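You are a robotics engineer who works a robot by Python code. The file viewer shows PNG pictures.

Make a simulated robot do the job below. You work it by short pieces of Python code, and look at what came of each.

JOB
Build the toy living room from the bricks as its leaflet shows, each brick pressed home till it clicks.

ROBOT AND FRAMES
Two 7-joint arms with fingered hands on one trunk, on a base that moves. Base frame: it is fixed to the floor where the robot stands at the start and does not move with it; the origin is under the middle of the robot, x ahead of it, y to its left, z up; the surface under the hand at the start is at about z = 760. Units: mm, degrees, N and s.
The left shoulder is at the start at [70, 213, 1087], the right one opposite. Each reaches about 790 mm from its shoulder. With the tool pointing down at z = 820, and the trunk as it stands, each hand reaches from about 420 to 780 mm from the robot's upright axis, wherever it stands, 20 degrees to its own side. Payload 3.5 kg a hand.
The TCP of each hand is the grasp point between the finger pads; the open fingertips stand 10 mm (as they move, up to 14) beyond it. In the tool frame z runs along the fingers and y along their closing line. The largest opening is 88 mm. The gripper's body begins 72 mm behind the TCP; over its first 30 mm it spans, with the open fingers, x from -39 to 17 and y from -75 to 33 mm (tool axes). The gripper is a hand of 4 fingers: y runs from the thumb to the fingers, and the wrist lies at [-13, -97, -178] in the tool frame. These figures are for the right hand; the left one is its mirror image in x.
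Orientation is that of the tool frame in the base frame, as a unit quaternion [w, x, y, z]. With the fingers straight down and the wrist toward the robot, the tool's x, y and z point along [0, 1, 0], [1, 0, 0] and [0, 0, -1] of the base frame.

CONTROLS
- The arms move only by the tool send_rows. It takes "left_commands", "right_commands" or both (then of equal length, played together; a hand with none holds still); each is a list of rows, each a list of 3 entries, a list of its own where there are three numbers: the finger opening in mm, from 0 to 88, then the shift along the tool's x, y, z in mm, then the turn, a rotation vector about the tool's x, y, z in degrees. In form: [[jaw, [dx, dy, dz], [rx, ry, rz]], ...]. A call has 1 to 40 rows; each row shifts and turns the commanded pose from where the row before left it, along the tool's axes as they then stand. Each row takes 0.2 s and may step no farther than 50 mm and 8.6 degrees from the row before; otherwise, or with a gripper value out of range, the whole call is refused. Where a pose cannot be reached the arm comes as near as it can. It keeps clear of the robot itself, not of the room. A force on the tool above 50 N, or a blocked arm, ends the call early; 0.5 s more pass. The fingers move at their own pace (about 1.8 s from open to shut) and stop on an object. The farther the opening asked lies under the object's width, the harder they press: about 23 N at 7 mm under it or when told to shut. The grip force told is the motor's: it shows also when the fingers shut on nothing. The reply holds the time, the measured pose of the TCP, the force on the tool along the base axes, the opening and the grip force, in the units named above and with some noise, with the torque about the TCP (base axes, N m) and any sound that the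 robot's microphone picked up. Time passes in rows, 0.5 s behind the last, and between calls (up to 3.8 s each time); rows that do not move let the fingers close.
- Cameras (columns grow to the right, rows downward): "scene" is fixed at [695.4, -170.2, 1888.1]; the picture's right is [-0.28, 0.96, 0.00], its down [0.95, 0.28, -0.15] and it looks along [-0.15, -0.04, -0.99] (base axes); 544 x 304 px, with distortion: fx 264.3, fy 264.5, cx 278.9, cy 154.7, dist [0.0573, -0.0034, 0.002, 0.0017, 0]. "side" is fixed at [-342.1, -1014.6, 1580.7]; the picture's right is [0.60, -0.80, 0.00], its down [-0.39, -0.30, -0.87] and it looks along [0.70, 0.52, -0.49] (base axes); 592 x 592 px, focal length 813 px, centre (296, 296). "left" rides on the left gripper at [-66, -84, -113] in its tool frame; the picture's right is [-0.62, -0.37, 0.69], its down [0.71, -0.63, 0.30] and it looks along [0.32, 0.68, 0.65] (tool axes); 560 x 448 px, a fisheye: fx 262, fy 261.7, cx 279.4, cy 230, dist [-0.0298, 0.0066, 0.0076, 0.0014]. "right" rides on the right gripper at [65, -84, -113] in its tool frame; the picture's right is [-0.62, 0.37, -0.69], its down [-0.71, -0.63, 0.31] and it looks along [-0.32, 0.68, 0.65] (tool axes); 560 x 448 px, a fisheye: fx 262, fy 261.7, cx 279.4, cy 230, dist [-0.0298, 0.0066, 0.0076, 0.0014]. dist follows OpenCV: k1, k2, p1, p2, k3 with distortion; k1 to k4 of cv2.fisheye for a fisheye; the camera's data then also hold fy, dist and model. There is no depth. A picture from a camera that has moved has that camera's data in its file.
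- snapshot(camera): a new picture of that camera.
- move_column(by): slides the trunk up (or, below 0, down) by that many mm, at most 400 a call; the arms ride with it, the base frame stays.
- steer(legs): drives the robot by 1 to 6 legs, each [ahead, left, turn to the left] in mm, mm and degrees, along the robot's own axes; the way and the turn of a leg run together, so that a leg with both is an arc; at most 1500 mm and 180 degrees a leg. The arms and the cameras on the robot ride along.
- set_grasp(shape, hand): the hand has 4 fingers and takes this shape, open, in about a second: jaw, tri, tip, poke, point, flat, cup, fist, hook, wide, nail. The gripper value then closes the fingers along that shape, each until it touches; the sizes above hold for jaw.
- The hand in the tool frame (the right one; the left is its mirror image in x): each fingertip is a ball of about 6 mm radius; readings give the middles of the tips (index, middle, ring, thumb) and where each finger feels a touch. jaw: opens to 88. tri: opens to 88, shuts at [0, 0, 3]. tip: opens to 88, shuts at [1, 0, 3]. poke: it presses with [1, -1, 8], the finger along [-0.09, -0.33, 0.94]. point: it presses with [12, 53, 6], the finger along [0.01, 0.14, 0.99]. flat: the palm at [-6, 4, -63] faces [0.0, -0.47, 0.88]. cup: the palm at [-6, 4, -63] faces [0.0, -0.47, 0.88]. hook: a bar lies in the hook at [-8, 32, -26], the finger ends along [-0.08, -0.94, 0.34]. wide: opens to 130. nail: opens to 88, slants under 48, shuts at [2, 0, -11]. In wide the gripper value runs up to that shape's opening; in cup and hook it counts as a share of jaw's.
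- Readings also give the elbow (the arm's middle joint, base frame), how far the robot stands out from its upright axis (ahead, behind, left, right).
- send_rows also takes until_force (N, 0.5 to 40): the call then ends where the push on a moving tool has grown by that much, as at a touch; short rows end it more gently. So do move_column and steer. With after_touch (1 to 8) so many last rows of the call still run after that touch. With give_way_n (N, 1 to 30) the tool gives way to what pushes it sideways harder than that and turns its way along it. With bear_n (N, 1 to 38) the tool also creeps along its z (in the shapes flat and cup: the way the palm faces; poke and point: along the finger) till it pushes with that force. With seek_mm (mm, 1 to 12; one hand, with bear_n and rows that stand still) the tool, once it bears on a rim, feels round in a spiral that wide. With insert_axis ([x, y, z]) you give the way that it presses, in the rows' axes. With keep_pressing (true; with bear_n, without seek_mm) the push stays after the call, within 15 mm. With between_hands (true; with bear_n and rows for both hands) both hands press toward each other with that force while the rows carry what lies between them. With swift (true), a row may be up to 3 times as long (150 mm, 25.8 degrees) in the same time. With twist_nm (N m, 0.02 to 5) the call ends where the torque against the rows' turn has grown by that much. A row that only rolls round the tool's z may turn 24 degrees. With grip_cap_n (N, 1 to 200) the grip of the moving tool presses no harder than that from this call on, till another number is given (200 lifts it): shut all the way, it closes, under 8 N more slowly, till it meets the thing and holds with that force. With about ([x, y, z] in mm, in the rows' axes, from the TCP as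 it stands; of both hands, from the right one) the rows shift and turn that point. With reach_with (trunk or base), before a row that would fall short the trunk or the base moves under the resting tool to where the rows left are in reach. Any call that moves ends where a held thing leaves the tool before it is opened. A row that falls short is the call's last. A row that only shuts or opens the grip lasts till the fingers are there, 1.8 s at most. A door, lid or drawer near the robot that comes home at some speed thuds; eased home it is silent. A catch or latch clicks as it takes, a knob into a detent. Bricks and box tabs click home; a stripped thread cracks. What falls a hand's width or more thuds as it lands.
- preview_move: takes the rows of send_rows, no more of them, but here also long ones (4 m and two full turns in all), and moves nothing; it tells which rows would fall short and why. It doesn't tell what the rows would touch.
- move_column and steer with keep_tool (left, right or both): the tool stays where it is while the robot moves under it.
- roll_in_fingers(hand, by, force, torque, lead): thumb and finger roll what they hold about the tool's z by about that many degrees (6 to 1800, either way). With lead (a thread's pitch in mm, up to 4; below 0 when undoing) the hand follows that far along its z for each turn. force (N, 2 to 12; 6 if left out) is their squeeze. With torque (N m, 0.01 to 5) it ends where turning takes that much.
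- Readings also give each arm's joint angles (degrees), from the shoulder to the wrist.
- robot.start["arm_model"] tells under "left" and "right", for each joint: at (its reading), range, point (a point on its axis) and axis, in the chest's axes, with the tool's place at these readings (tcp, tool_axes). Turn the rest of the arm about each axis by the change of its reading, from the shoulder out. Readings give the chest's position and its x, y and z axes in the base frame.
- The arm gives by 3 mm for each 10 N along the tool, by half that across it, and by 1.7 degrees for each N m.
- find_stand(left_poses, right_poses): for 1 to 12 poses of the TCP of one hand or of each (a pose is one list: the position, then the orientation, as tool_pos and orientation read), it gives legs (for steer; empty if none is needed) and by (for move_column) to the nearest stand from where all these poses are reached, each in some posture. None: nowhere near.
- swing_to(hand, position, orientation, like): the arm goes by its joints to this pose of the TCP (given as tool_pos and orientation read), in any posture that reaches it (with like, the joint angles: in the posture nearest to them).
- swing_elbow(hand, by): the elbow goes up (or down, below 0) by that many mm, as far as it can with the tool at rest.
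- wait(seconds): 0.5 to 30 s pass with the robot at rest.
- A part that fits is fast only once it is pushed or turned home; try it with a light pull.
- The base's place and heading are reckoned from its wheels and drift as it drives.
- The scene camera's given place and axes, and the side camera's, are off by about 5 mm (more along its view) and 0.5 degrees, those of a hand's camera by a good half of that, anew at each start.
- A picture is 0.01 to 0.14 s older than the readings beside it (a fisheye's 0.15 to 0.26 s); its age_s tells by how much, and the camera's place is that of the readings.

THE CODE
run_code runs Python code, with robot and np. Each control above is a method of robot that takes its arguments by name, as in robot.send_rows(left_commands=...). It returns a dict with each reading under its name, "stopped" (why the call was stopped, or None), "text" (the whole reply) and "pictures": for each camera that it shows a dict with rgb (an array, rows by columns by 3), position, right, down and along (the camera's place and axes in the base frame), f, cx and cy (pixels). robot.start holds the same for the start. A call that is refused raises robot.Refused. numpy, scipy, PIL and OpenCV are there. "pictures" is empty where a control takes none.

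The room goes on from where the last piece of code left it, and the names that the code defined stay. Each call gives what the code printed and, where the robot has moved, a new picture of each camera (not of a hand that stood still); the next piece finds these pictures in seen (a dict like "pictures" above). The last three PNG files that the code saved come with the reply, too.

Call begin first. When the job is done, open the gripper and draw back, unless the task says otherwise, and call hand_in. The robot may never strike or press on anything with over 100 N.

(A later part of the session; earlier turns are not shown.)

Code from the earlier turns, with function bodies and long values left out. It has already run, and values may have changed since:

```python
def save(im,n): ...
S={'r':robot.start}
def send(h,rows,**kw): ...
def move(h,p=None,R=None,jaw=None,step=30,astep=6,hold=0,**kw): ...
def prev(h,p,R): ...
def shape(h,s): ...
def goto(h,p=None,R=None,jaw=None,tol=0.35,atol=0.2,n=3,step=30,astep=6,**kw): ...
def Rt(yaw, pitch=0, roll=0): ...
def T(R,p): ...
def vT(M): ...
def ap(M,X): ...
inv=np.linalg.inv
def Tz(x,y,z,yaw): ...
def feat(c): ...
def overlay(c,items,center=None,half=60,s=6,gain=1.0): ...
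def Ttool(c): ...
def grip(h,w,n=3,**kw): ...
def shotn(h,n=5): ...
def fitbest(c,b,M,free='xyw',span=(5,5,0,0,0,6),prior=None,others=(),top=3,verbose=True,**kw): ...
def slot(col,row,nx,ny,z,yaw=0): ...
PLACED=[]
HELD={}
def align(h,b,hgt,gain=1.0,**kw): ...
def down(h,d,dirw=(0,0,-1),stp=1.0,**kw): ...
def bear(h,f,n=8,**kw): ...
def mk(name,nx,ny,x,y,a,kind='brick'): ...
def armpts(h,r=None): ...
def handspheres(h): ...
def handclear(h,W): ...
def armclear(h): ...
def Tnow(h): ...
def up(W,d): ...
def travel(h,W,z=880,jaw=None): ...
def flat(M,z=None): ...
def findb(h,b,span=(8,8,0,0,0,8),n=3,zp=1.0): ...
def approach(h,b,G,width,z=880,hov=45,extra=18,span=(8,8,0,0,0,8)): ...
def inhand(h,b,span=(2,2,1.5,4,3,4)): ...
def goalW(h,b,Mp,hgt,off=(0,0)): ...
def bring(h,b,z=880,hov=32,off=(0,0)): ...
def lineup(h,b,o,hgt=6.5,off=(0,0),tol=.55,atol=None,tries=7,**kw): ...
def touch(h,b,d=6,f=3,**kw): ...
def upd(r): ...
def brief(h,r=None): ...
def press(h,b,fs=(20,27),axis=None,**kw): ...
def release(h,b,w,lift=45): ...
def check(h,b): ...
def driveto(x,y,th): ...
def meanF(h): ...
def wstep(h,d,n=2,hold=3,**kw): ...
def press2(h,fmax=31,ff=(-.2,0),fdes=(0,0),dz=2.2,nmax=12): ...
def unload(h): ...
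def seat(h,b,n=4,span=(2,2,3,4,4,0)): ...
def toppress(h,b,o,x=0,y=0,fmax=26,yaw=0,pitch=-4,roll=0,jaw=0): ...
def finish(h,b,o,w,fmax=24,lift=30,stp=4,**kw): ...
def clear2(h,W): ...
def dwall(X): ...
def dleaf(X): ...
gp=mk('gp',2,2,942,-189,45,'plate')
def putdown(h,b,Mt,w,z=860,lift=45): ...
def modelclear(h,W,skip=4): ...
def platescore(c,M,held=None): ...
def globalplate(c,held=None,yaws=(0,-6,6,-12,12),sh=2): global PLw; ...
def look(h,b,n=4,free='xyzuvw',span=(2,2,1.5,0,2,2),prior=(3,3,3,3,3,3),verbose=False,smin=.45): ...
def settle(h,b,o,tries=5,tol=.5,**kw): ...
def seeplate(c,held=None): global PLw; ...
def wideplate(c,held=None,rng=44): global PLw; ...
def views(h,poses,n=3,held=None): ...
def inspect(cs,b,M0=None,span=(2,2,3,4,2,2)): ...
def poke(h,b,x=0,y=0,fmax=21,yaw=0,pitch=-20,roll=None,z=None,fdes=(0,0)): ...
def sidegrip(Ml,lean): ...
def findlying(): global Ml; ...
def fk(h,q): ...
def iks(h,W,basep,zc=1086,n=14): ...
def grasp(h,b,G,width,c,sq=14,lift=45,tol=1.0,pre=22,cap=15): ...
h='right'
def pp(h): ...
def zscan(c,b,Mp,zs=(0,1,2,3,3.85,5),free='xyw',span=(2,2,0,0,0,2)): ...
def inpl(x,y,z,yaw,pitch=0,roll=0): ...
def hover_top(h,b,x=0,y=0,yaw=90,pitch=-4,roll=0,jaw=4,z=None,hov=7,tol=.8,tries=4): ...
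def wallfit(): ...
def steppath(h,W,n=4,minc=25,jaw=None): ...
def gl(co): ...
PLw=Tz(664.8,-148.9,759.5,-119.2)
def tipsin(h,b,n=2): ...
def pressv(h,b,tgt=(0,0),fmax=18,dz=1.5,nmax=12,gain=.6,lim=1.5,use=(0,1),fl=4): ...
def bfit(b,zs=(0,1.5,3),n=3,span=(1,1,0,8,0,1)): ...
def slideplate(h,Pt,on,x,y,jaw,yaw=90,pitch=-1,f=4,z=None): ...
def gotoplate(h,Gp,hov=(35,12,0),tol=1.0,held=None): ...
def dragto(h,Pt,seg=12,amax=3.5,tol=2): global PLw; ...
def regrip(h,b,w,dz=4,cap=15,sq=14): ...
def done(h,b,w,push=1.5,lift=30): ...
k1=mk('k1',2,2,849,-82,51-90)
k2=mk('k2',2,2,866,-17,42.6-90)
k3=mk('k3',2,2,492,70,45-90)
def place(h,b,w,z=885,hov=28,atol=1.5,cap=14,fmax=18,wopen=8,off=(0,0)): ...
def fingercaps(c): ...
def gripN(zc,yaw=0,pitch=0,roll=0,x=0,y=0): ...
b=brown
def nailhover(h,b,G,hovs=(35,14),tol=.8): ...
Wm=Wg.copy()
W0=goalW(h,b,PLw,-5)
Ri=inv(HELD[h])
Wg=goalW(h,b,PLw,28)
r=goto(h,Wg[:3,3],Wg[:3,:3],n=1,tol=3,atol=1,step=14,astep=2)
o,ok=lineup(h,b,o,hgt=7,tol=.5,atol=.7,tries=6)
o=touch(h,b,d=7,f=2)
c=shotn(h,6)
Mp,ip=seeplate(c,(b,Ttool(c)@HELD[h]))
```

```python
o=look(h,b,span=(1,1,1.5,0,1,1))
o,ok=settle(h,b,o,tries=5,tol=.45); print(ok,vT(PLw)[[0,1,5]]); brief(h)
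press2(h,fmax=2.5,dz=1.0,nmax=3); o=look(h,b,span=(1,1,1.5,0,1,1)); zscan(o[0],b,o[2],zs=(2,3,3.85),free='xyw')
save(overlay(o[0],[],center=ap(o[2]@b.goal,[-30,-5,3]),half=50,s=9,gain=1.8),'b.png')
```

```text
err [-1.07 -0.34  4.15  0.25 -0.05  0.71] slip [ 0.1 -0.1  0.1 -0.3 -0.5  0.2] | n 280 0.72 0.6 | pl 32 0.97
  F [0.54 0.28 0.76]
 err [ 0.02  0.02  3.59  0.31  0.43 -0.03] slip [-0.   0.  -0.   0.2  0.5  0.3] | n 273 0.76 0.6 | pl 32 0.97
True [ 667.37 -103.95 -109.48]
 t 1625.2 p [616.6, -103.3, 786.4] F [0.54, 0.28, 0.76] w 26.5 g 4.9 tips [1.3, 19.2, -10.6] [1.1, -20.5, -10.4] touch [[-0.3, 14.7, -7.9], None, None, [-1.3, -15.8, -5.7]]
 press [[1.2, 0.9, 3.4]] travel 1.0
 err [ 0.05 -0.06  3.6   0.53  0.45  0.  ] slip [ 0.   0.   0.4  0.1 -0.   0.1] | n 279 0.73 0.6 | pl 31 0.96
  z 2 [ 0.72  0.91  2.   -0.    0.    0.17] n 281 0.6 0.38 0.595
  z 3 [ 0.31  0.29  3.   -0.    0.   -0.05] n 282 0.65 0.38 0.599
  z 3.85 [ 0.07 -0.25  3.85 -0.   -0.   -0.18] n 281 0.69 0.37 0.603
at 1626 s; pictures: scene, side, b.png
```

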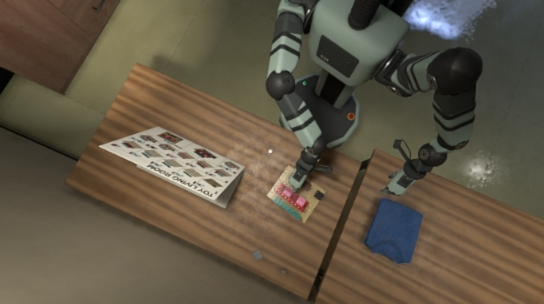

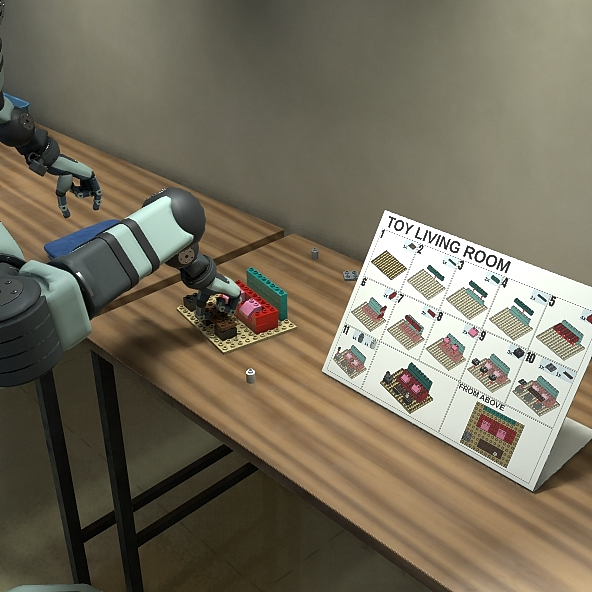

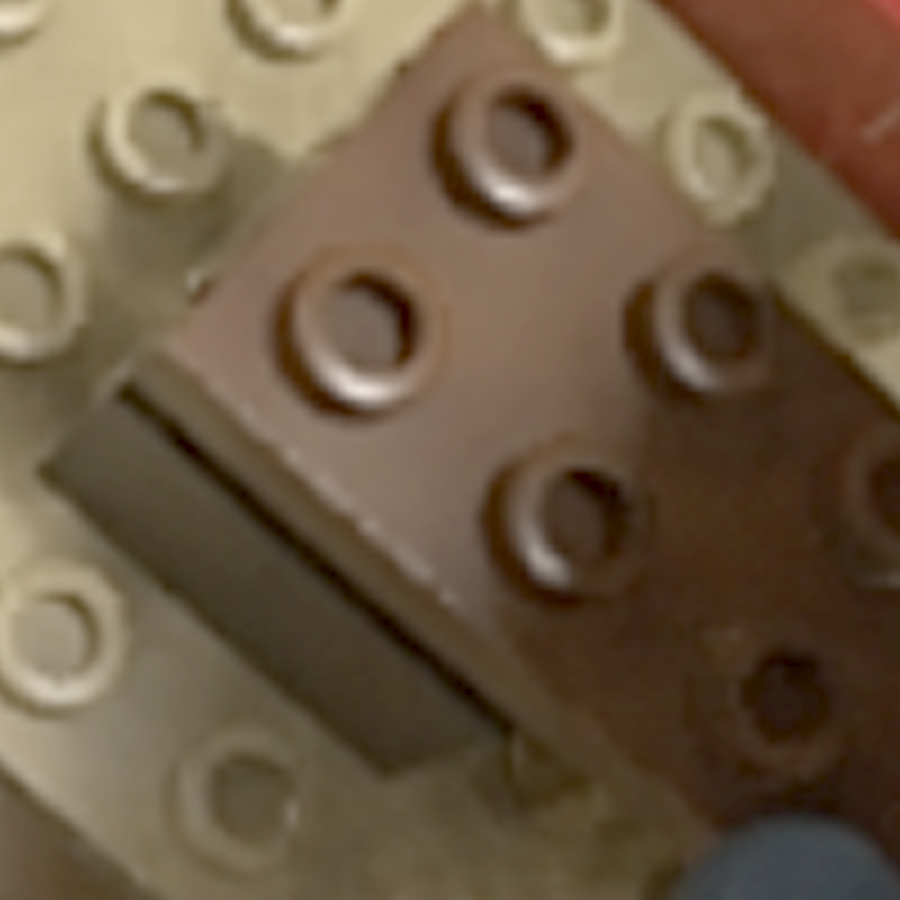

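```python
unload(h); grip(h,43,5); down(h,-20,stp=4,until_force=3); HELD[h]=None; down(h,-70,stp=14)
W=inpl(16,-48,130,70,0); steppath(h,W,3)
shape(h,'tip'); grip(h,60,3,grip_cap_n=200)
cs=views(h,[(-10,-30,80,60,0),(0,-50,80,95,0),(-20,-70,85,125,0)],n=4,held=b); inspect(cs,b,M0=Tz(0,0,3,0)@b.goal)
save(np.hstack([overlay(c,[],center=np.array([16,-48,28.]),half=100,s=3,gain=1.4) for c in cs]),'a.png')
```

```text
unloaded 1 [-0.58 -0.44  0.36]
 step 0.33 [369. 304. 242. 218.] [110.4, -11.5, 69.1, 76.2, 52.6, 4.8, -21.4]
 step 0.67 [369. 277. 227. 222.] [110.4, -6.1, 67.1, 78.5, 40.2, -2.0, -44.9]
 step 1.0 [370. 250. 210. 214.] [110.8, -4.9, 62.6, 74.5, 29.1, -16.5, -66.9]
  goto off [ 0.72 -5.69 -0.48] [-0.14 -0.24 -6.66]
 INSPECT brown [-0.03 -0.14  3.43  0.86 -0.   -0.05] n 1499 0.81 0.63
at 1645 s; pictures: scene, right, side, a.png
```

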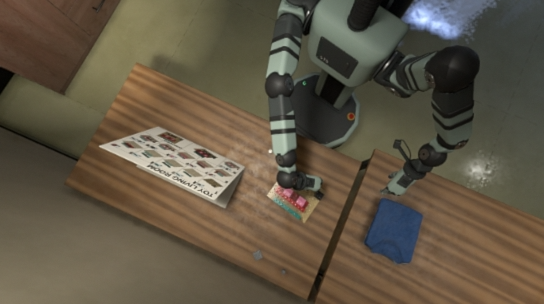

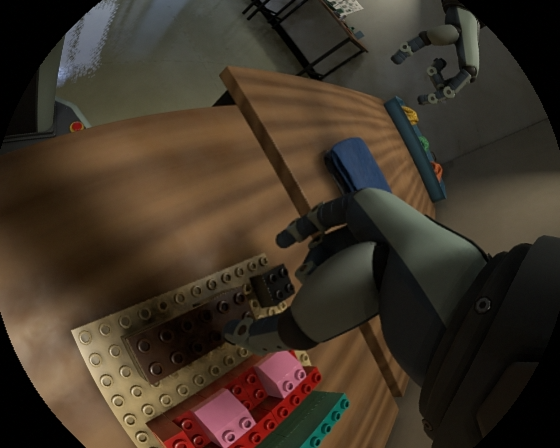

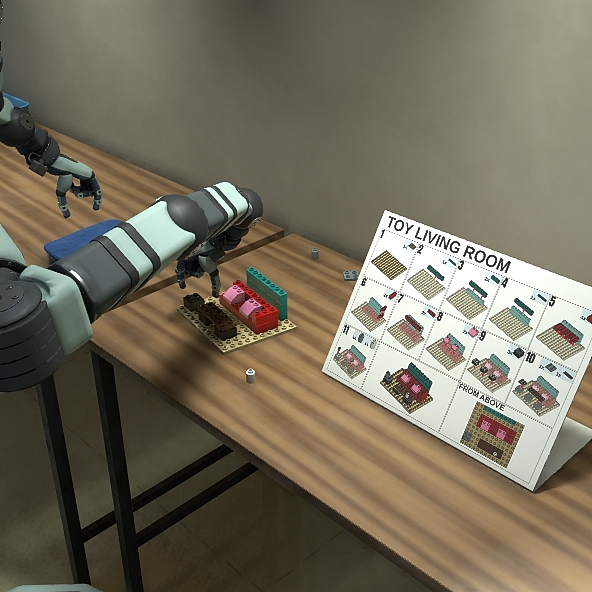

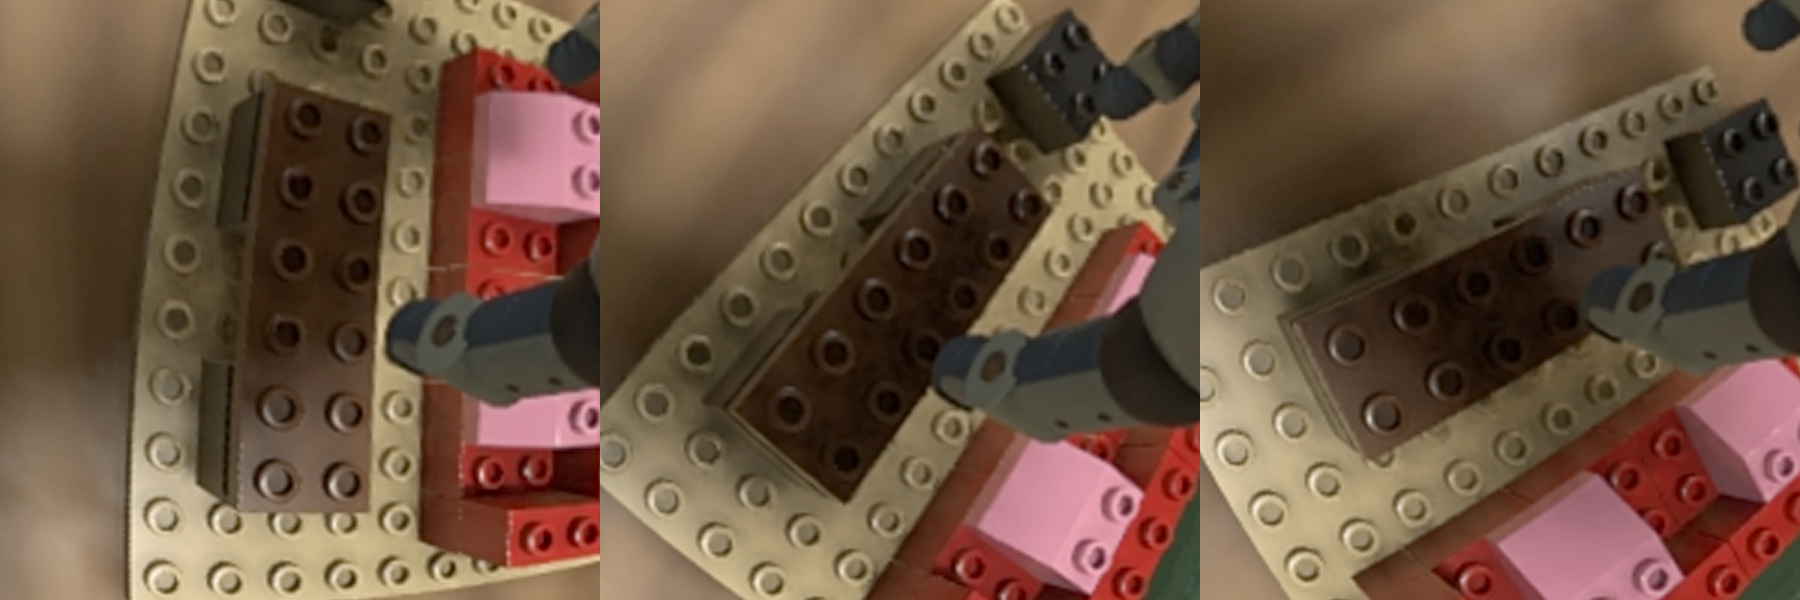

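```python
steppath(h,T(Rt(40),[520,-230,900]),3)
driveto(110,-80,12)
grip(h,36,3)
W=inpl(16,-48,80,90,-1); steppath(h,W,2)
c,Mp=hover_top(h,b,0,0,pitch=-1,jaw=36,hov=9,tol=.8)
r=down(h,14,until_force=2.5); grip(h,36,3); brief(h)
c,Mp,t=tipsin(h,b); print(t)
save(overlay(c,[],center=ap(Mp@b.goal,[0,0,6]),half=100,s=4,gain=1.5),'a.png')
```

```text
off [-3.13 -1.13  0.23] [ 0.11 -0.08  0.34]
 step 0.33 [366. 211. 181. 179.] [109.9, -2.1, 53.7, 75.1, 15.2, -34.8, -88.3]
 step 0.67 [402. 251. 189. 183.] [115.6, 12.0, 56.6, 95.7, 21.4, -16.5, -75.0]
 step 1.0 [446. 301. 217. 168.] [122.0, 22.9, 55.6, 111.3, 26.7, -2.5, -59.7]
base [115.5, -79.0, 12.2] R [561.1, 30.5, 898.7] L [364.4, 384.2, 960.1] clear [287. 284. 318. 319.] [697. 766. 735. 671.]
 step 0.5 [272. 234. 244. 241.] [120.8, 33.4, 48.2, 113.1, 22.6, -2.6, -70.1]
  off [-0.42 -1.49  2.67] [ 0.27  0.16 -0.12]
 step 1.0 [264. 170. 170. 165.] [119.1, 43.6, 42.5, 110.8, 19.7, -6.5, -80.9]
 hover err [ 0.1  -0.42  1.25 -0.08  0.07  0.16] tips [-23.92  -0.24  23.4   24.71   0.03  24.58] clear [251. 157. 159. 155.]
  [stopped: stopped in row 8 (right hand): the force on the tool changed by as much as was asked; the comma ]
 t 1661.5 p [614.8, -104.6, 806.5] F [-0.13, -0.17, 1.53] w 36.1 g 0.0 tips [0.0, 23.6, 3.4] [-0.1, -24.9, 2.2] touch [[0.5, 24.8, 9.0], None, None, [2.9, -25.5, 7.3]]
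[[-23.55  -0.83  19.03]
 [ 24.97  -0.74  19.48]]
at 1662 s; pictures: scene, right, left, side, a.png
```

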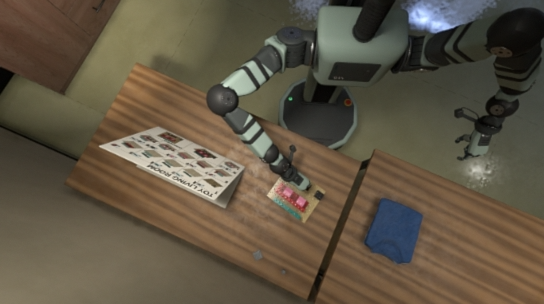

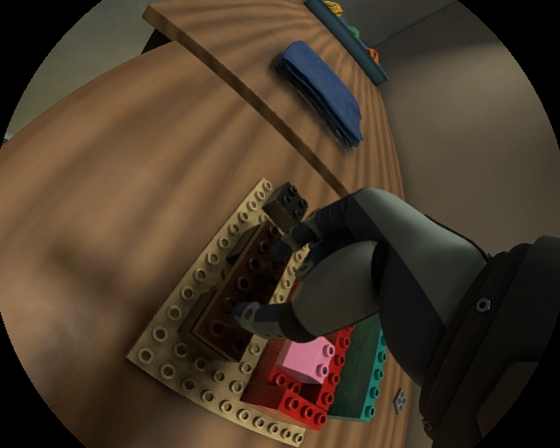

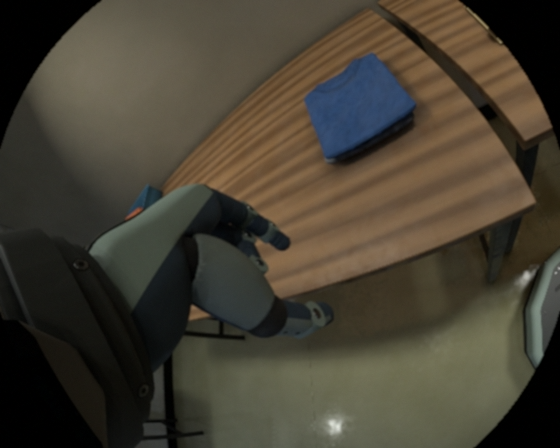

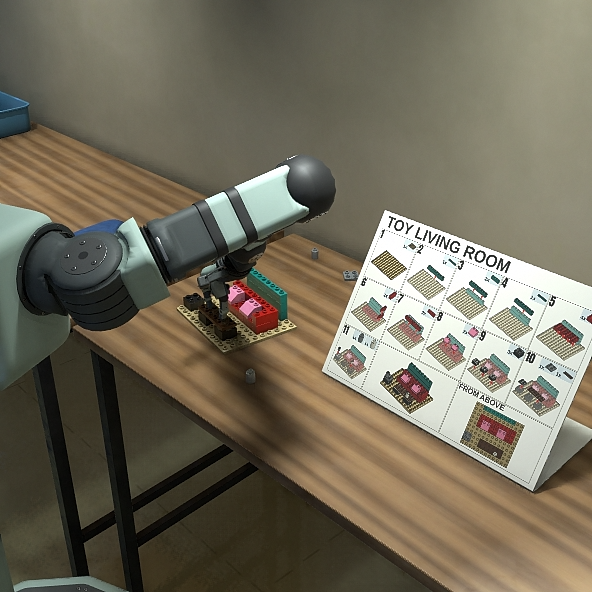

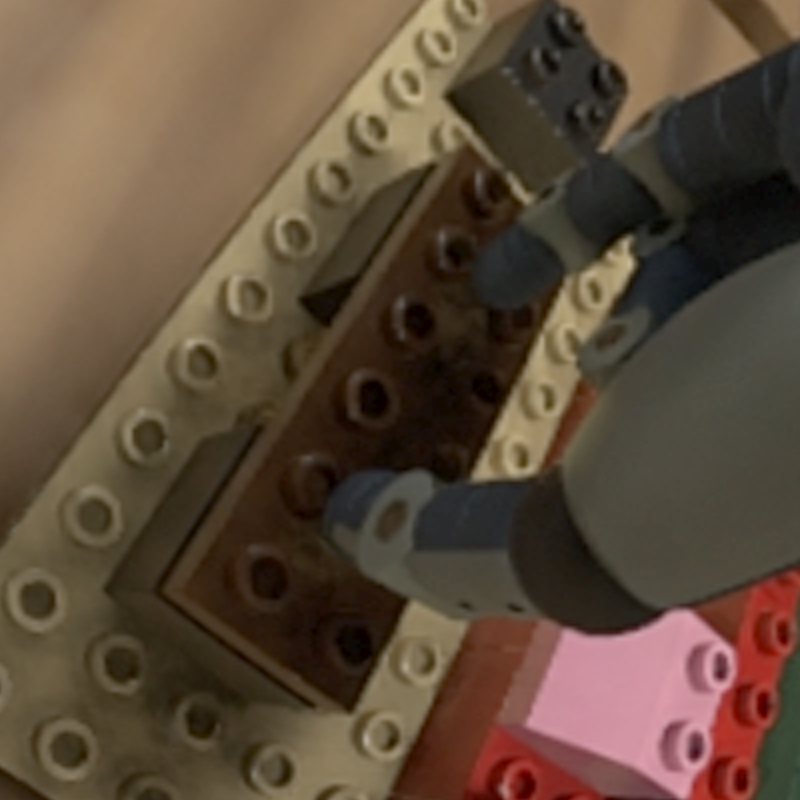

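```python
ok=press2(h,fmax=26,dz=2.0,nmax=12); brief(h); print(ok)
c,Mp,t=tipsin(h,b,4); print(t)
M,info=fitbest(c,b,Mp@Tz(0,0,1,0)@b.goal,free='xyzuvw',span=(1,1,3,4,2,0),prior=(.5,.5,3,3,3,1),others=[(k,Mp@k.goal) for k in PLACED]); print(vT(inv(Mp@b.goal)@M))
save(overlay(c,[],center=ap(Mp@b.goal,[0,0,6]),half=100,s=4,gain=1.5),'a.png')
```

```text
press [[-0.2, -0.2, 3.8], [0.5, -1.3, 6.6], [0.9, -1.8, 10.1], [-0.3, -1.6, 12.8], [0.3, -2.1, 15.5], [-1.0, -1.2, 17.6], [-0.4, -1.1, 20.1], [0.7, -1.3, 23.5], [-0.2, -0.8, 24.8], [0.2, -0.8, 26.0]] travel 18.0
 t 1673.2 p [614.8, -105.1, 803.0] F [0.15, -0.84, 26.03] w 34.5 g 0.4 tips [-0.6, 23.9, 2.9] [0.0, -22.6, 3.5] touch [[0.2, 25.7, 7.5], None, None, [1.8, -23.9, 7.7]]
False
[[-22.71  -0.29  15.74]
 [ 23.75  -0.98  13.89]]
brown n 354 inl 0.78 rms 0.33 score 0.619 sd [0.18 0.13 0.25 0.32 0.24 0.13]
[-0.42  0.25  0.37  1.73  1.35  0.26]
at 1673 s; pictures: scene, right, side, a.png
```

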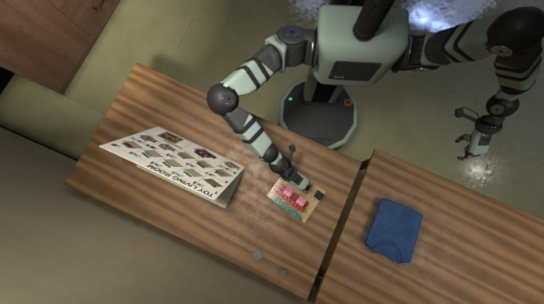

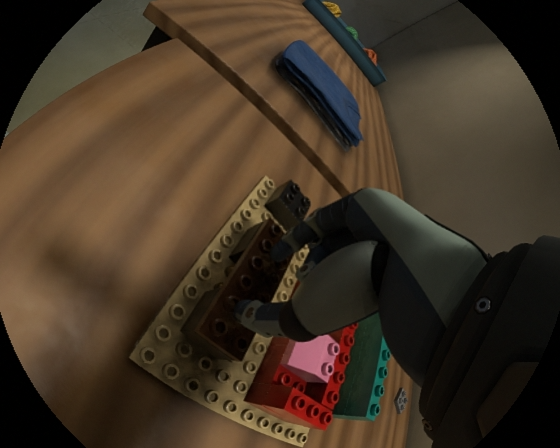

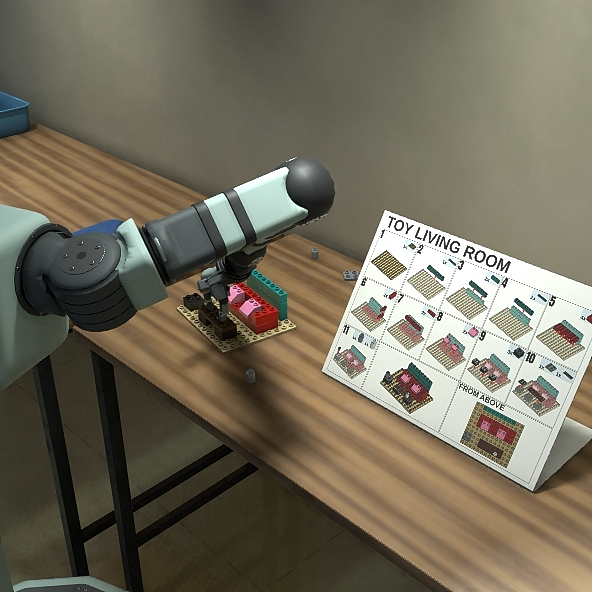

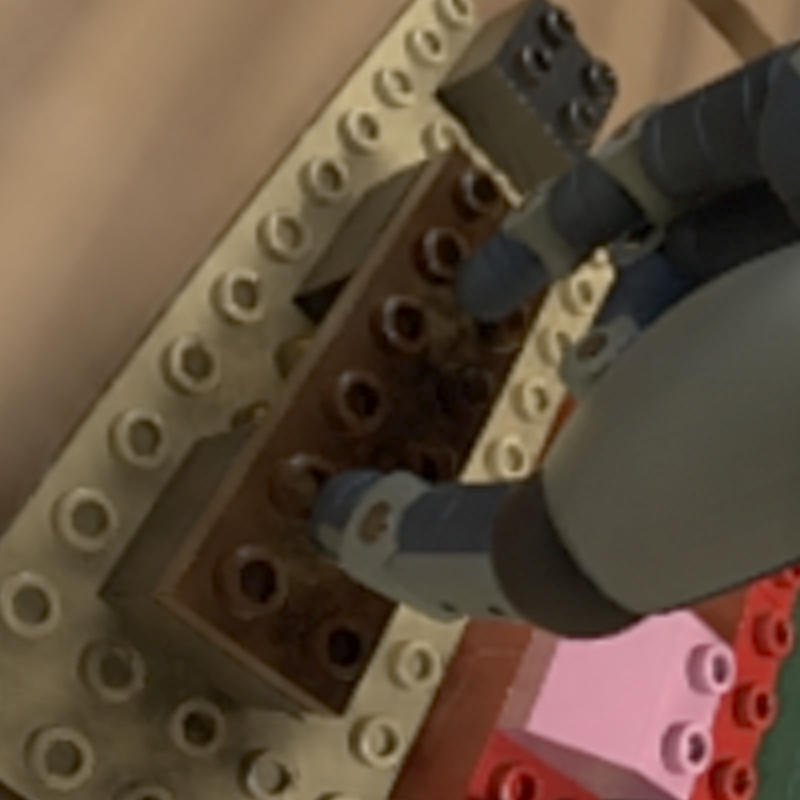

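```python
for i in range(4):
    r=send(h,[[36,[0,0,-.1],[.6,0,0]]]*2+[[36,[0,0,0],[0,0,0]]]*3,about=[0,-12,8]); brief(h)
    if r.get('heard') or r['stopped'] or meanF(h)[2]>32: break
c,Mp,t=tipsin(h,b,4); print(t)
M,info=fitbest(c,b,Mp@Tz(0,0,1,0)@b.goal,free='xyzuvw',span=(1,1,3,4,2,0),prior=(.5,.5,3,3,3,1),others=[(k,Mp@k.goal) for k in PLACED]); print(vT(inv(Mp@b.goal)@M))
save(overlay(c,[],center=ap(Mp@b.goal,[0,0,6]),half=100,s=4,gain=1.5),'a.png')
```

```text
t 1674.3 p [614.4, -104.8, 803.0] F [0.99, -0.38, 23.3] w 34.7 g 0.3 tips [-0.6, 23.9, 2.9] [0.0, -22.6, 3.5] touch [[0.7, 25.3, 7.5], None, None, [1.0, -23.2, 8.3]]
 t 1675.4 p [615.3, -103.6, 803.5] F [0.61, -0.17, 23.95] w 34.5 g 0.1 tips [-0.3, 23.7, 2.0] [-0.2, -24.3, 2.7] touch [[0.9, 24.1, 6.9], None, None, [0.2, -23.7, 7.1]]
 t 1676.5 p [615.6, -103.1, 803.4] F [1.36, 0.21, 24.17] w 33.8 g 1.0 tips [0.0, 22.1, 1.8] [-0.2, -24.3, 2.7] touch [[1.1, 22.9, 7.5], None, None, [0.3, -24.9, 6.9]]
 t 1677.6 p [615.8, -103.1, 804.1] F [1.48, -0.15, 24.2] w 34.0 g 0.4 tips [0.0, 22.1, 1.8] [0.1, -24.8, 2.9] touch [[0.4, 23.3, 6.3], None, None, [-0.6, -25.0, 7.9]]
[[-22.9   -0.75  14.73]
 [ 24.01  -1.1   15.17]]
brown n 356 inl 0.82 rms 0.31 score 0.618 sd [0.15 0.13 0.24 0.31 0.25 0.13]
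[-0.38  0.25 -0.4   1.39  0.57  0.43]
at 1678 s; pictures: scene, right, side, a.png
```

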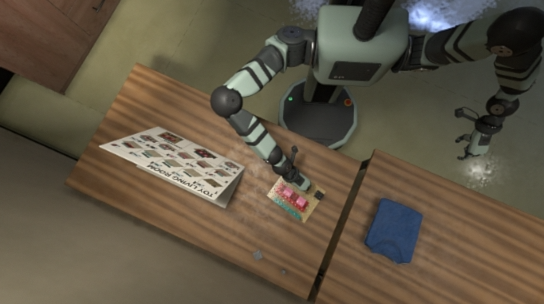

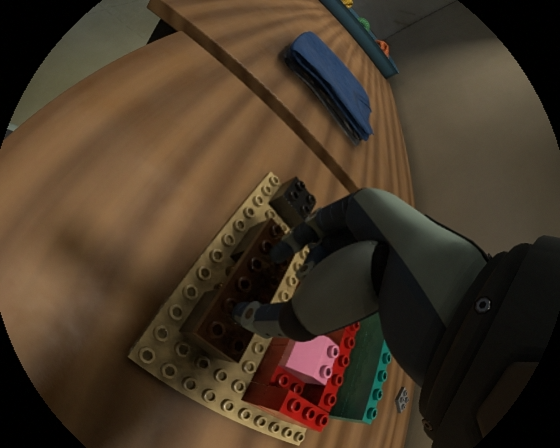

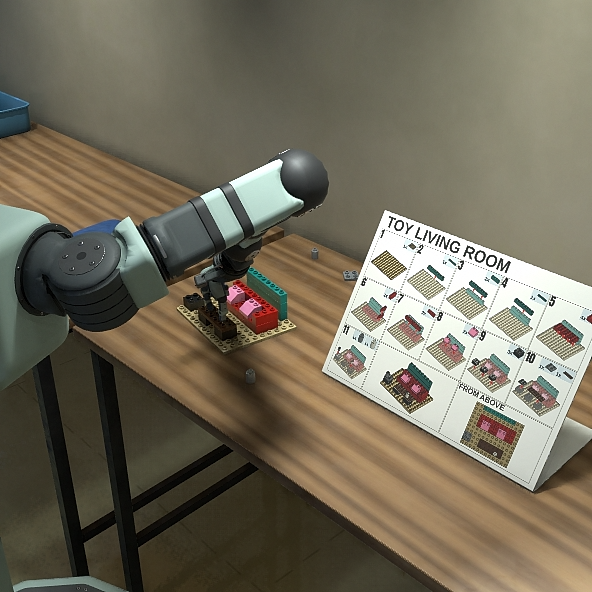

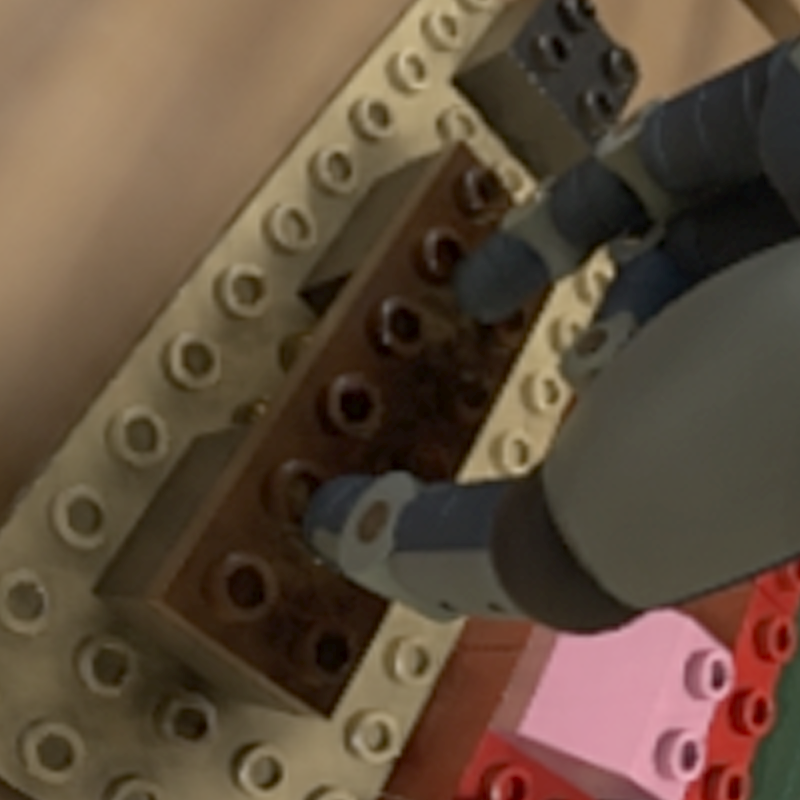

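```python
bk=PLw[:3,:3]@np.array([0,1.,0])
ok=press2(h,fmax=31,dz=1.5,nmax=6,fdes=-bk[:2]*1.0); brief(h); print(ok)
c,Mp,t=tipsin(h,b,4); print(t)
M,info=fitbest(c,b,Mp@Tz(0,0,1,0)@b.goal,free='xyzuvw',span=(1,1,3,4,2,0),prior=(.5,.5,3,3,3,1),others=[(k,Mp@k.goal) for k in PLACED]); print(vT(inv(Mp@b.goal)@M))
save(overlay(c,[],center=ap(Mp@b.goal,[0,0,6]),half=100,s=4,gain=1.5),'a.png')
```

```text
HEARD click 1679.8
 press [[1.3, 0.4, 25.8], [0.8, -0.3, 29.6]] travel 3.0
 t 1679.8 p [616.1, -102.0, 801.7] F [0.81, -0.29, 29.58] w 34.0 g 0.8 tips [-0.5, 20.4, 2.2] [0.1, -24.8, 2.9] touch [[1.1, 22.1, 6.4], None, None, [0.1, -26.4, 8.7]]
True
[[-22.06   0.03  13.72]
 [ 23.14  -0.76  14.63]]
brown n 355 inl 0.78 rms 0.32 score 0.613 sd [0.15 0.14 0.25 0.31 0.25 0.14]
[-0.25  0.15 -0.58  0.4   0.37  0.29]
at 1680 s; pictures: scene, side, a.png
```

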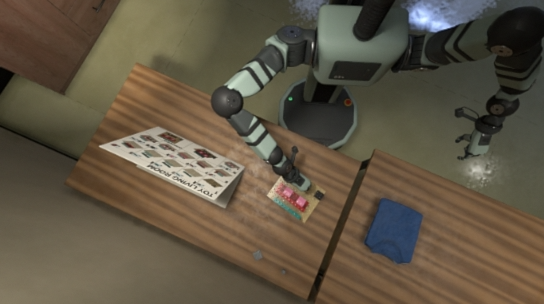

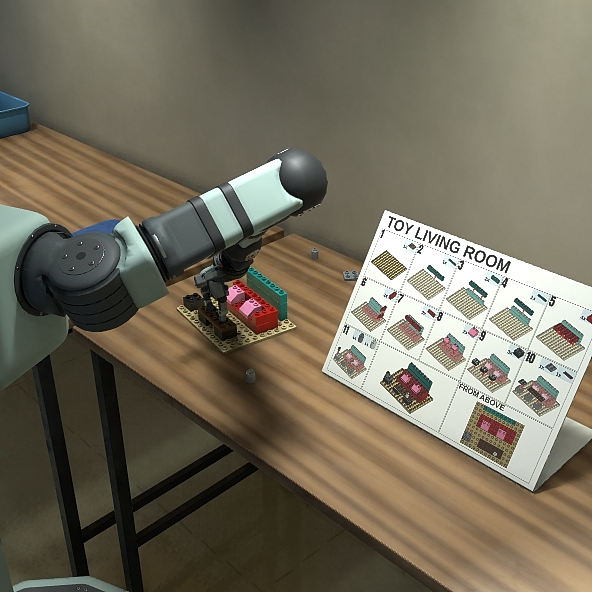

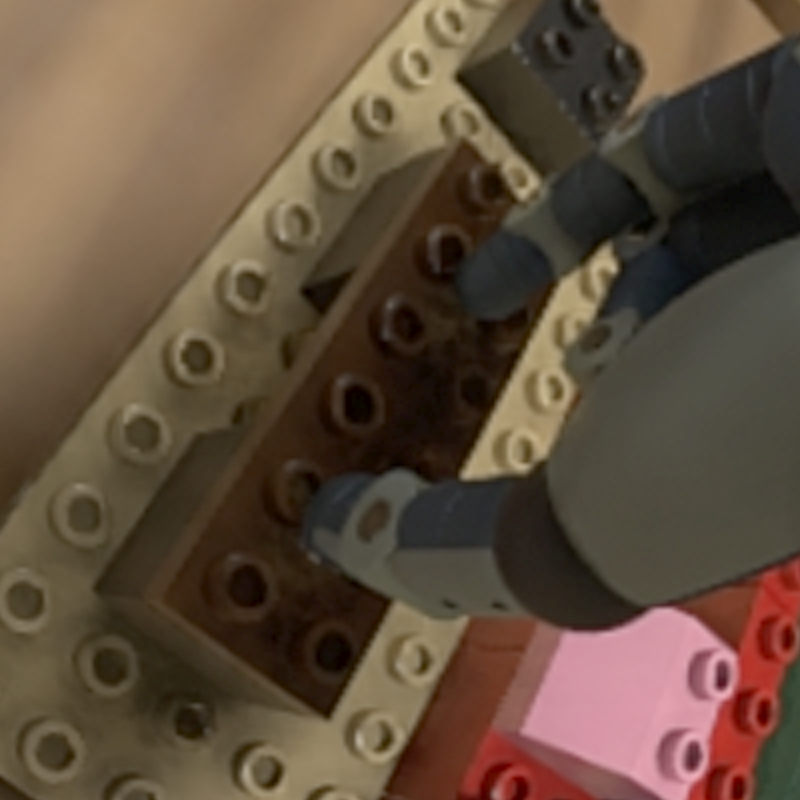

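```python
unload(h); r=down(h,-14,stp=2); brief(h); PLACED.append(b); down(h,-10,stp=5)
def firm(h,b,x,y=0,f=19,jaw=4,yaw=90,pitch=-1):
    grip(h,jaw,4); c,Mp=hover_top(h,b,x,y,yaw=yaw,pitch=pitch,jaw=jaw,hov=7,tol=1.0)
    r=down(h,14,until_force=2.5); grip(h,jaw,2)
    ok=press2(h,fmax=f,dz=2.4,nmax=8); c,Mp,t=tipsin(h,b); print(' tips',t.ravel())
    unload(h); down(h,-14,stp=2.5); down(h,-8,stp=8); return ok
firm(h,b,-32); firm(h,b,32)
down(h,-25,stp=8); grip(h,60,3)
cs=views(h,[(-10,-30,80,60,0),(0,-50,80,95,0),(-20,-70,85,125,0)],n=4)
for k in (b,k1,k2,k3): inspect(cs,k,M0=k.goal)
print(vT(PLw))
save(np.hstack([overlay(c,[],center=np.array([16,-48,28.]),half=100,s=3,gain=1.4) for c in cs]),'a.png')
```

```text
unloaded 5 [-1.23 -0.28  1.83]
 t 1688.0 p [614.9, -105.5, 820.1] F [0.0, 0.3, -0.8] w 33.7 g 0.0 tips [0.6, 22.8, 3.9] [-0.2, -24.7, 2.0] touch [[0.3, 26.0, 8.4], None, None, None]
 hover err [-0.25  0.03  0.2   0.01 -0.06 -0.11] tips [-40.84  -0.52  22.75 -23.23   1.02  23.35] clear [243. 166. 175. 173.]
  [stopped: stopped in row 9 (right hand): the force on the tool changed by as much as was asked; the comma ]
 press [[-0.0, -0.5, 3.5], [-1.5, -1.5, 9.4], [-0.9, -1.6, 11.8], [0.3, -2.0, 16.1], [1.8, -1.4, 16.2], [1.1, -1.9, 21.1]] travel 12.3
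 tips [-41.    -0.83  17.12 -25.17   0.99  18.14]
  unloaded 3 [-0.44  0.15  1.82]
 hover err [ 0.19  0.1   1.66 -0.18 -0.12 -0.08] tips [23.13 -1.25 22.06 40.61  0.88 21.11] clear [263. 147. 140. 136.]
  [stopped: stopped in row 6 (right hand): the force on the tool changed by as much as was asked; the comma ]
 press [[-0.3, -0.2, 4.0], [-0.1, 0.0, 7.9], [-1.0, -1.2, 14.2], [0.1, -1.2, 16.6], [0.9, -1.4, 18.5], [0.5, -0.9, 20.5]] travel 11.0
 tips [23.24 -1.53 15.89 38.78  0.2  17.12]
  unloaded 2 [-0.43 -0.14  1.16]
 INSPECT brown [-0.01 -0.11 -0.09  0.02  0.05 -0.02] n 1316 0.84 0.64
 INSPECT k1 [-0.07  0.08 -0.08  0.4  -0.25 -0.3 ] n 566 0.81 0.69
 INSPECT k2 [-0.23 -0.38  0.76  0.13 -0.41 -0.04] n 107 0.96 0.66
 INSPECT k3 [ 0.24  0.21 -0.88  0.94 -0.35  0.17] n 136 0.95 0.64
[ 667.24 -100.92  758.77    0.09    0.18 -107.63]
at 1740 s; pictures: scene, right, side, a.png
```

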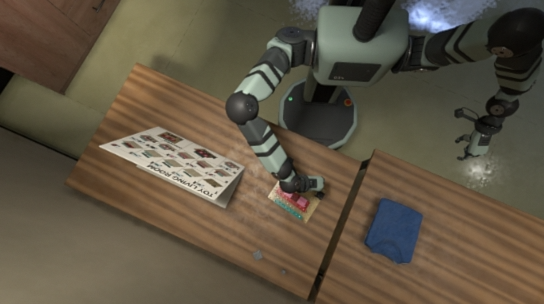

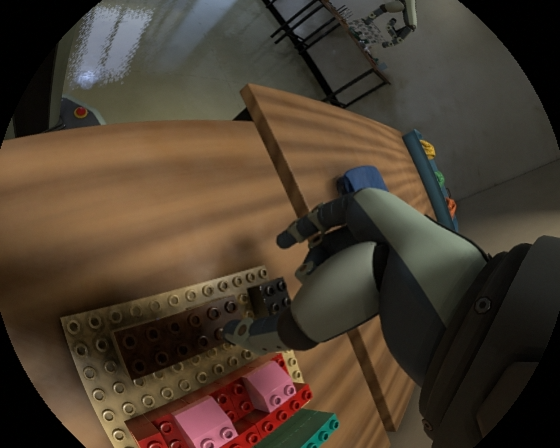

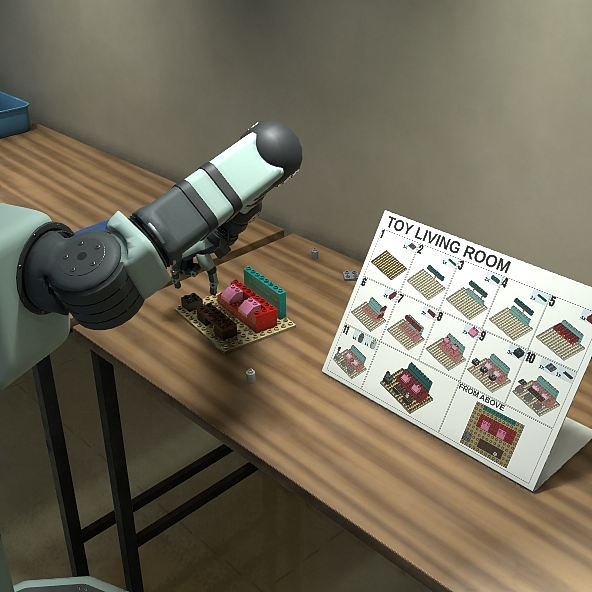

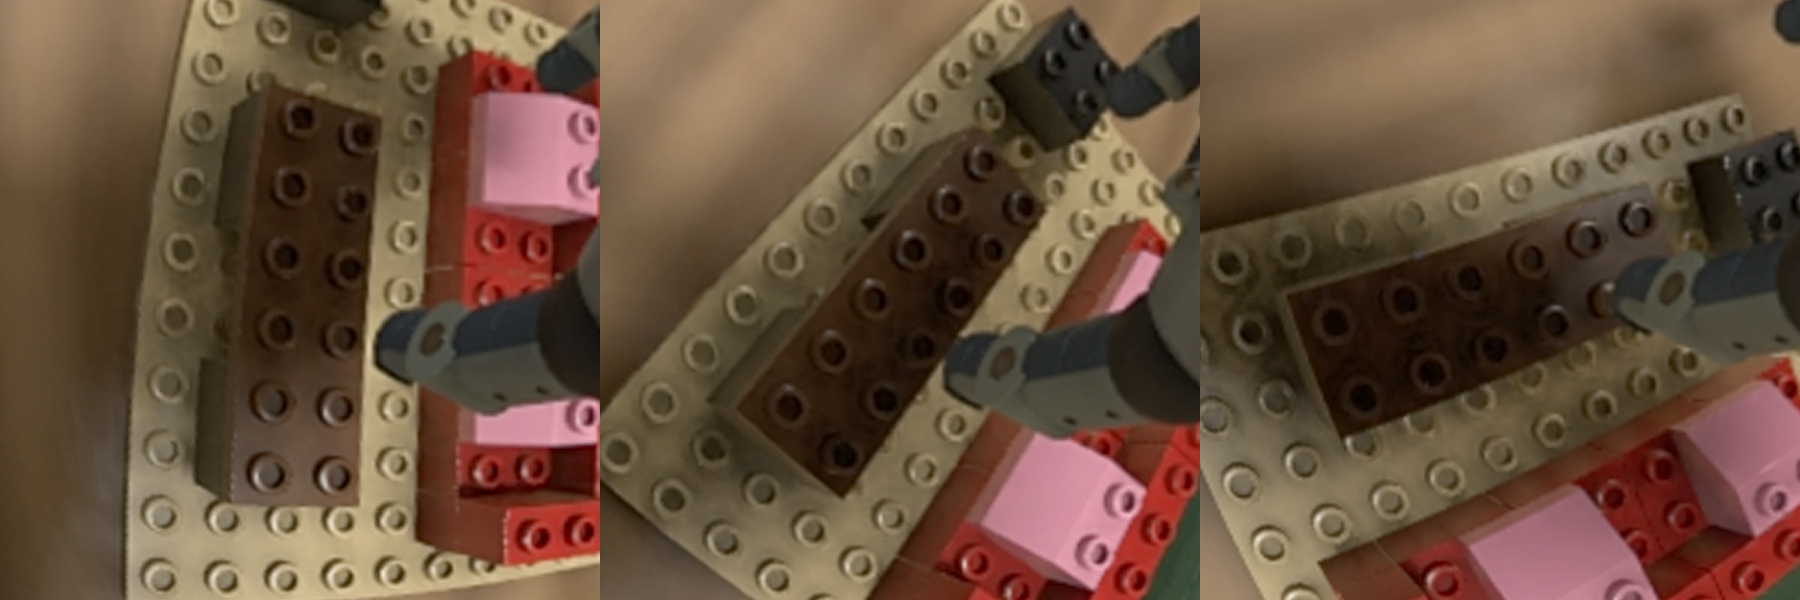

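```python
steppath(h,T(Rt(45),[590,-150,905]),2)
driveto(115,-79,20); driveto(232,-150,20)
X_,Y_,TH_=S['r']['robot x, y, heading']
print(vT(gp.M),gp.kind,gp.nx,gp.ny)
for yw in (0,-90,180,90):
    W=gp.M@gripN(7.5,yw); print(yw,round(np.degrees(np.arctan2(W[1,1],W[0,1]))),clear2(h,W),[(k[0],k[1],k[2]) for k in iks(h,W,(X_,Y_,TH_),n=6)[:2]])
for yw in (-50,-20,10,50):
    W=T(Rt(yw),[973,-70,775]); print(yw,clear2(h,W),[(k[0],k[1],k[2]) for k in iks(h,W,(X_,Y_,TH_),n=6)[:2]])
```

```text
step 0.5 [293. 195. 189. 184.] [128.4, 42.1, 38.2, 114.0, 19.7, -12.8, -80.4]
 step 1.0 [333. 249. 202. 195.] [140.8, 48.1, 35.9, 128.6, 32.1, 6.4, -50.5]
base [111.9, -79.3, 19.8] R [594.5, -82.1, 905.9] L [299.5, 413.1, 960.1] clear [303. 258. 239. 242.] [718. 809. 803. 741.]
base [235.0, -145.0, 20.4] R [715.1, -152.7, 905.2] L [419.7, 343.4, 960.5] clear [207. 137. 123. 125.] [594. 679. 673. 613.]
[ 948.32 -188.24  759.6     0.      0.     41.29] plate 2 2
0 131 (-66, array([ -94., -120.])) []
-90 41 (10, array([86., 42.])) [(59, -3, [95.0, 37.0, 50.0, 61.0, 20.0, -12.0, -71.0]), (58, 1, [97.0, 35.0, 41.0, 62.0, 14.0, -13.0, -65.0])]
180 -49 (21, array([119., 146.])) [(19, 72, [89.0, -4.0, 14.0, 29.0, 58.0, -27.0, 28.0]), (17, 72, [84.0, -4.0, 19.0, 19.0, 63.0, -26.0, 20.0])]
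90 -139 (-67, array([-62., -84.])) []
-50 (13, array([109., 135.])) []
-20 (4, array([134., 168.])) [(11, 72, [82.0, -12.0, -12.0, 13.0, 28.0, -44.0, 32.0]), (11, 72, [83.0, -12.0, -12.0, 14.0, 28.0, -43.0, 33.0])]
10 (1, array([124., 157.])) [(30, 64, [91.0, 7.0, 47.0, 36.0, 39.0, -5.0, -34.0]), (29, 64, [93.0, 6.0, 41.0, 38.0, 36.0, -7.0, -29.0])]
50 (4, array([62., 81.])) [(27, 30, [89.0, 11.0, 36.0, 29.0, 10.0, -32.0, -57.0]), (26, 30, [90.0, 8.0, 14.0, 28.0, -12.0, -32.0, -32.0])]
at 1747 s; pictures: scene, right, left, side
```

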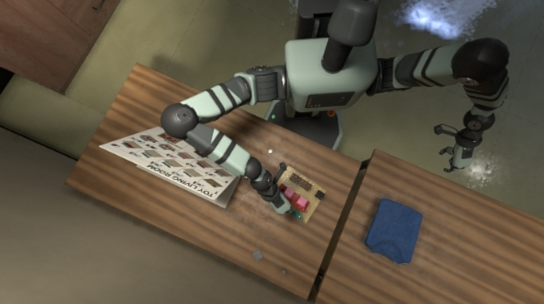

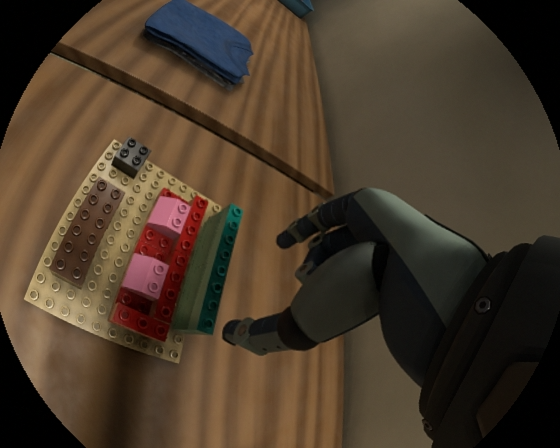

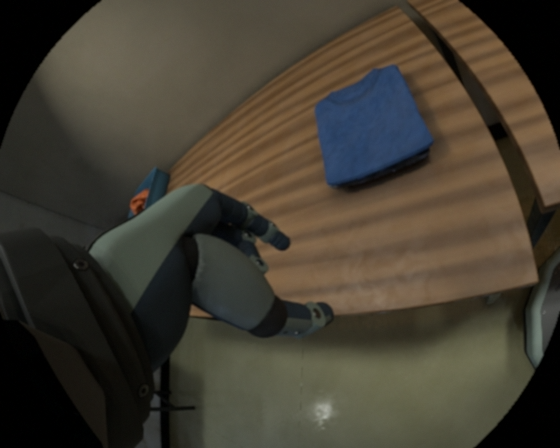

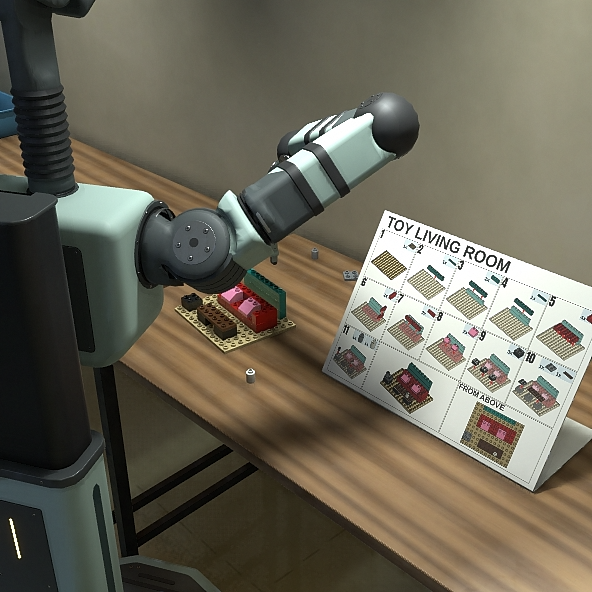

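```python
r=upd(robot.swing_elbow(hand=h,by=120)); print(armclear(h),r['right_joint angles'])
move(h,[720,-100,905],Rt(10),step=25); print(armclear(h))
driveto(264,-168,20)
shape(h,'nail'); grip(h,43,3)
b=gp; G=gripN(7.5,180); W=up(b.M@G,80); ok=steppath(h,W,4)
W0=up(b.M@G,-3); prev(h,W0[:3,3],W0[:3,:3])
c,s=findb(h,b,(8,8,0,0,0,8))
gr=mk('gr',1,1,973,-70,0,'round'); M,info=fitbest(c,gr,gr.M,free='xy',span=(12,12,0,0,0,0)); gr.M=M; print(vT(M))
save(np.hstack([overlay(c,[(b,b.M)],half=50,s=7,gain=1.5),overlay(c,[(gr,gr.M)],half=50,s=7,gain=1.5)]),'a.png')
```

```text
[302. 140. 125. 126.] [153.1, 12.5, -2.0, 128.9, -14.1, 5.1, -40.5]
[313. 262. 213. 213.]
base [259.0, -171.6, 20.3] R [749.2, -124.7, 904.9] L [448.5, 319.9, 961.5] clear [285. 227. 181. 186.] [561. 646. 640. 581.]
 step 0.25 [279. 213. 172. 165.] [143.8, -8.6, 17.1, 115.4, 27.3, 1.5, 36.3]
 step 0.5 [257. 201. 171. 114.] [134.9, -9.1, 13.0, 102.1, 32.3, -6.7, 43.0]
 step 0.75 [228. 195. 132.  68.] [124.5, -9.7, 9.2, 84.5, 38.1, -18.3, 48.1]
 step 1.0 [186. 153.  74.  21.] [110.2, -10.7, 2.1, 58.6, 43.6, -34.1, 49.1]
every row is in reach
right fingertips at the last pose, as now bent (base frame): [[965.0, -211.0, 764.0], [939.0, -192.0, 793.0], [927.0, -199.0, 800.0], [928.0, -169.0, 765.0]]
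 find gp [ 947.18 -190.58  759.6    40.83] moved [-2.4  -1.   -0.46] n 218 0.9 score 0.64
gr n 111 inl 0.67 rms 0.4 score 0.664 sd [0.09 0.07]
[975.64 -74.79 759.6    0.     0.     0.  ]
at 1760 s; pictures: scene, right, left, side, a.png
```

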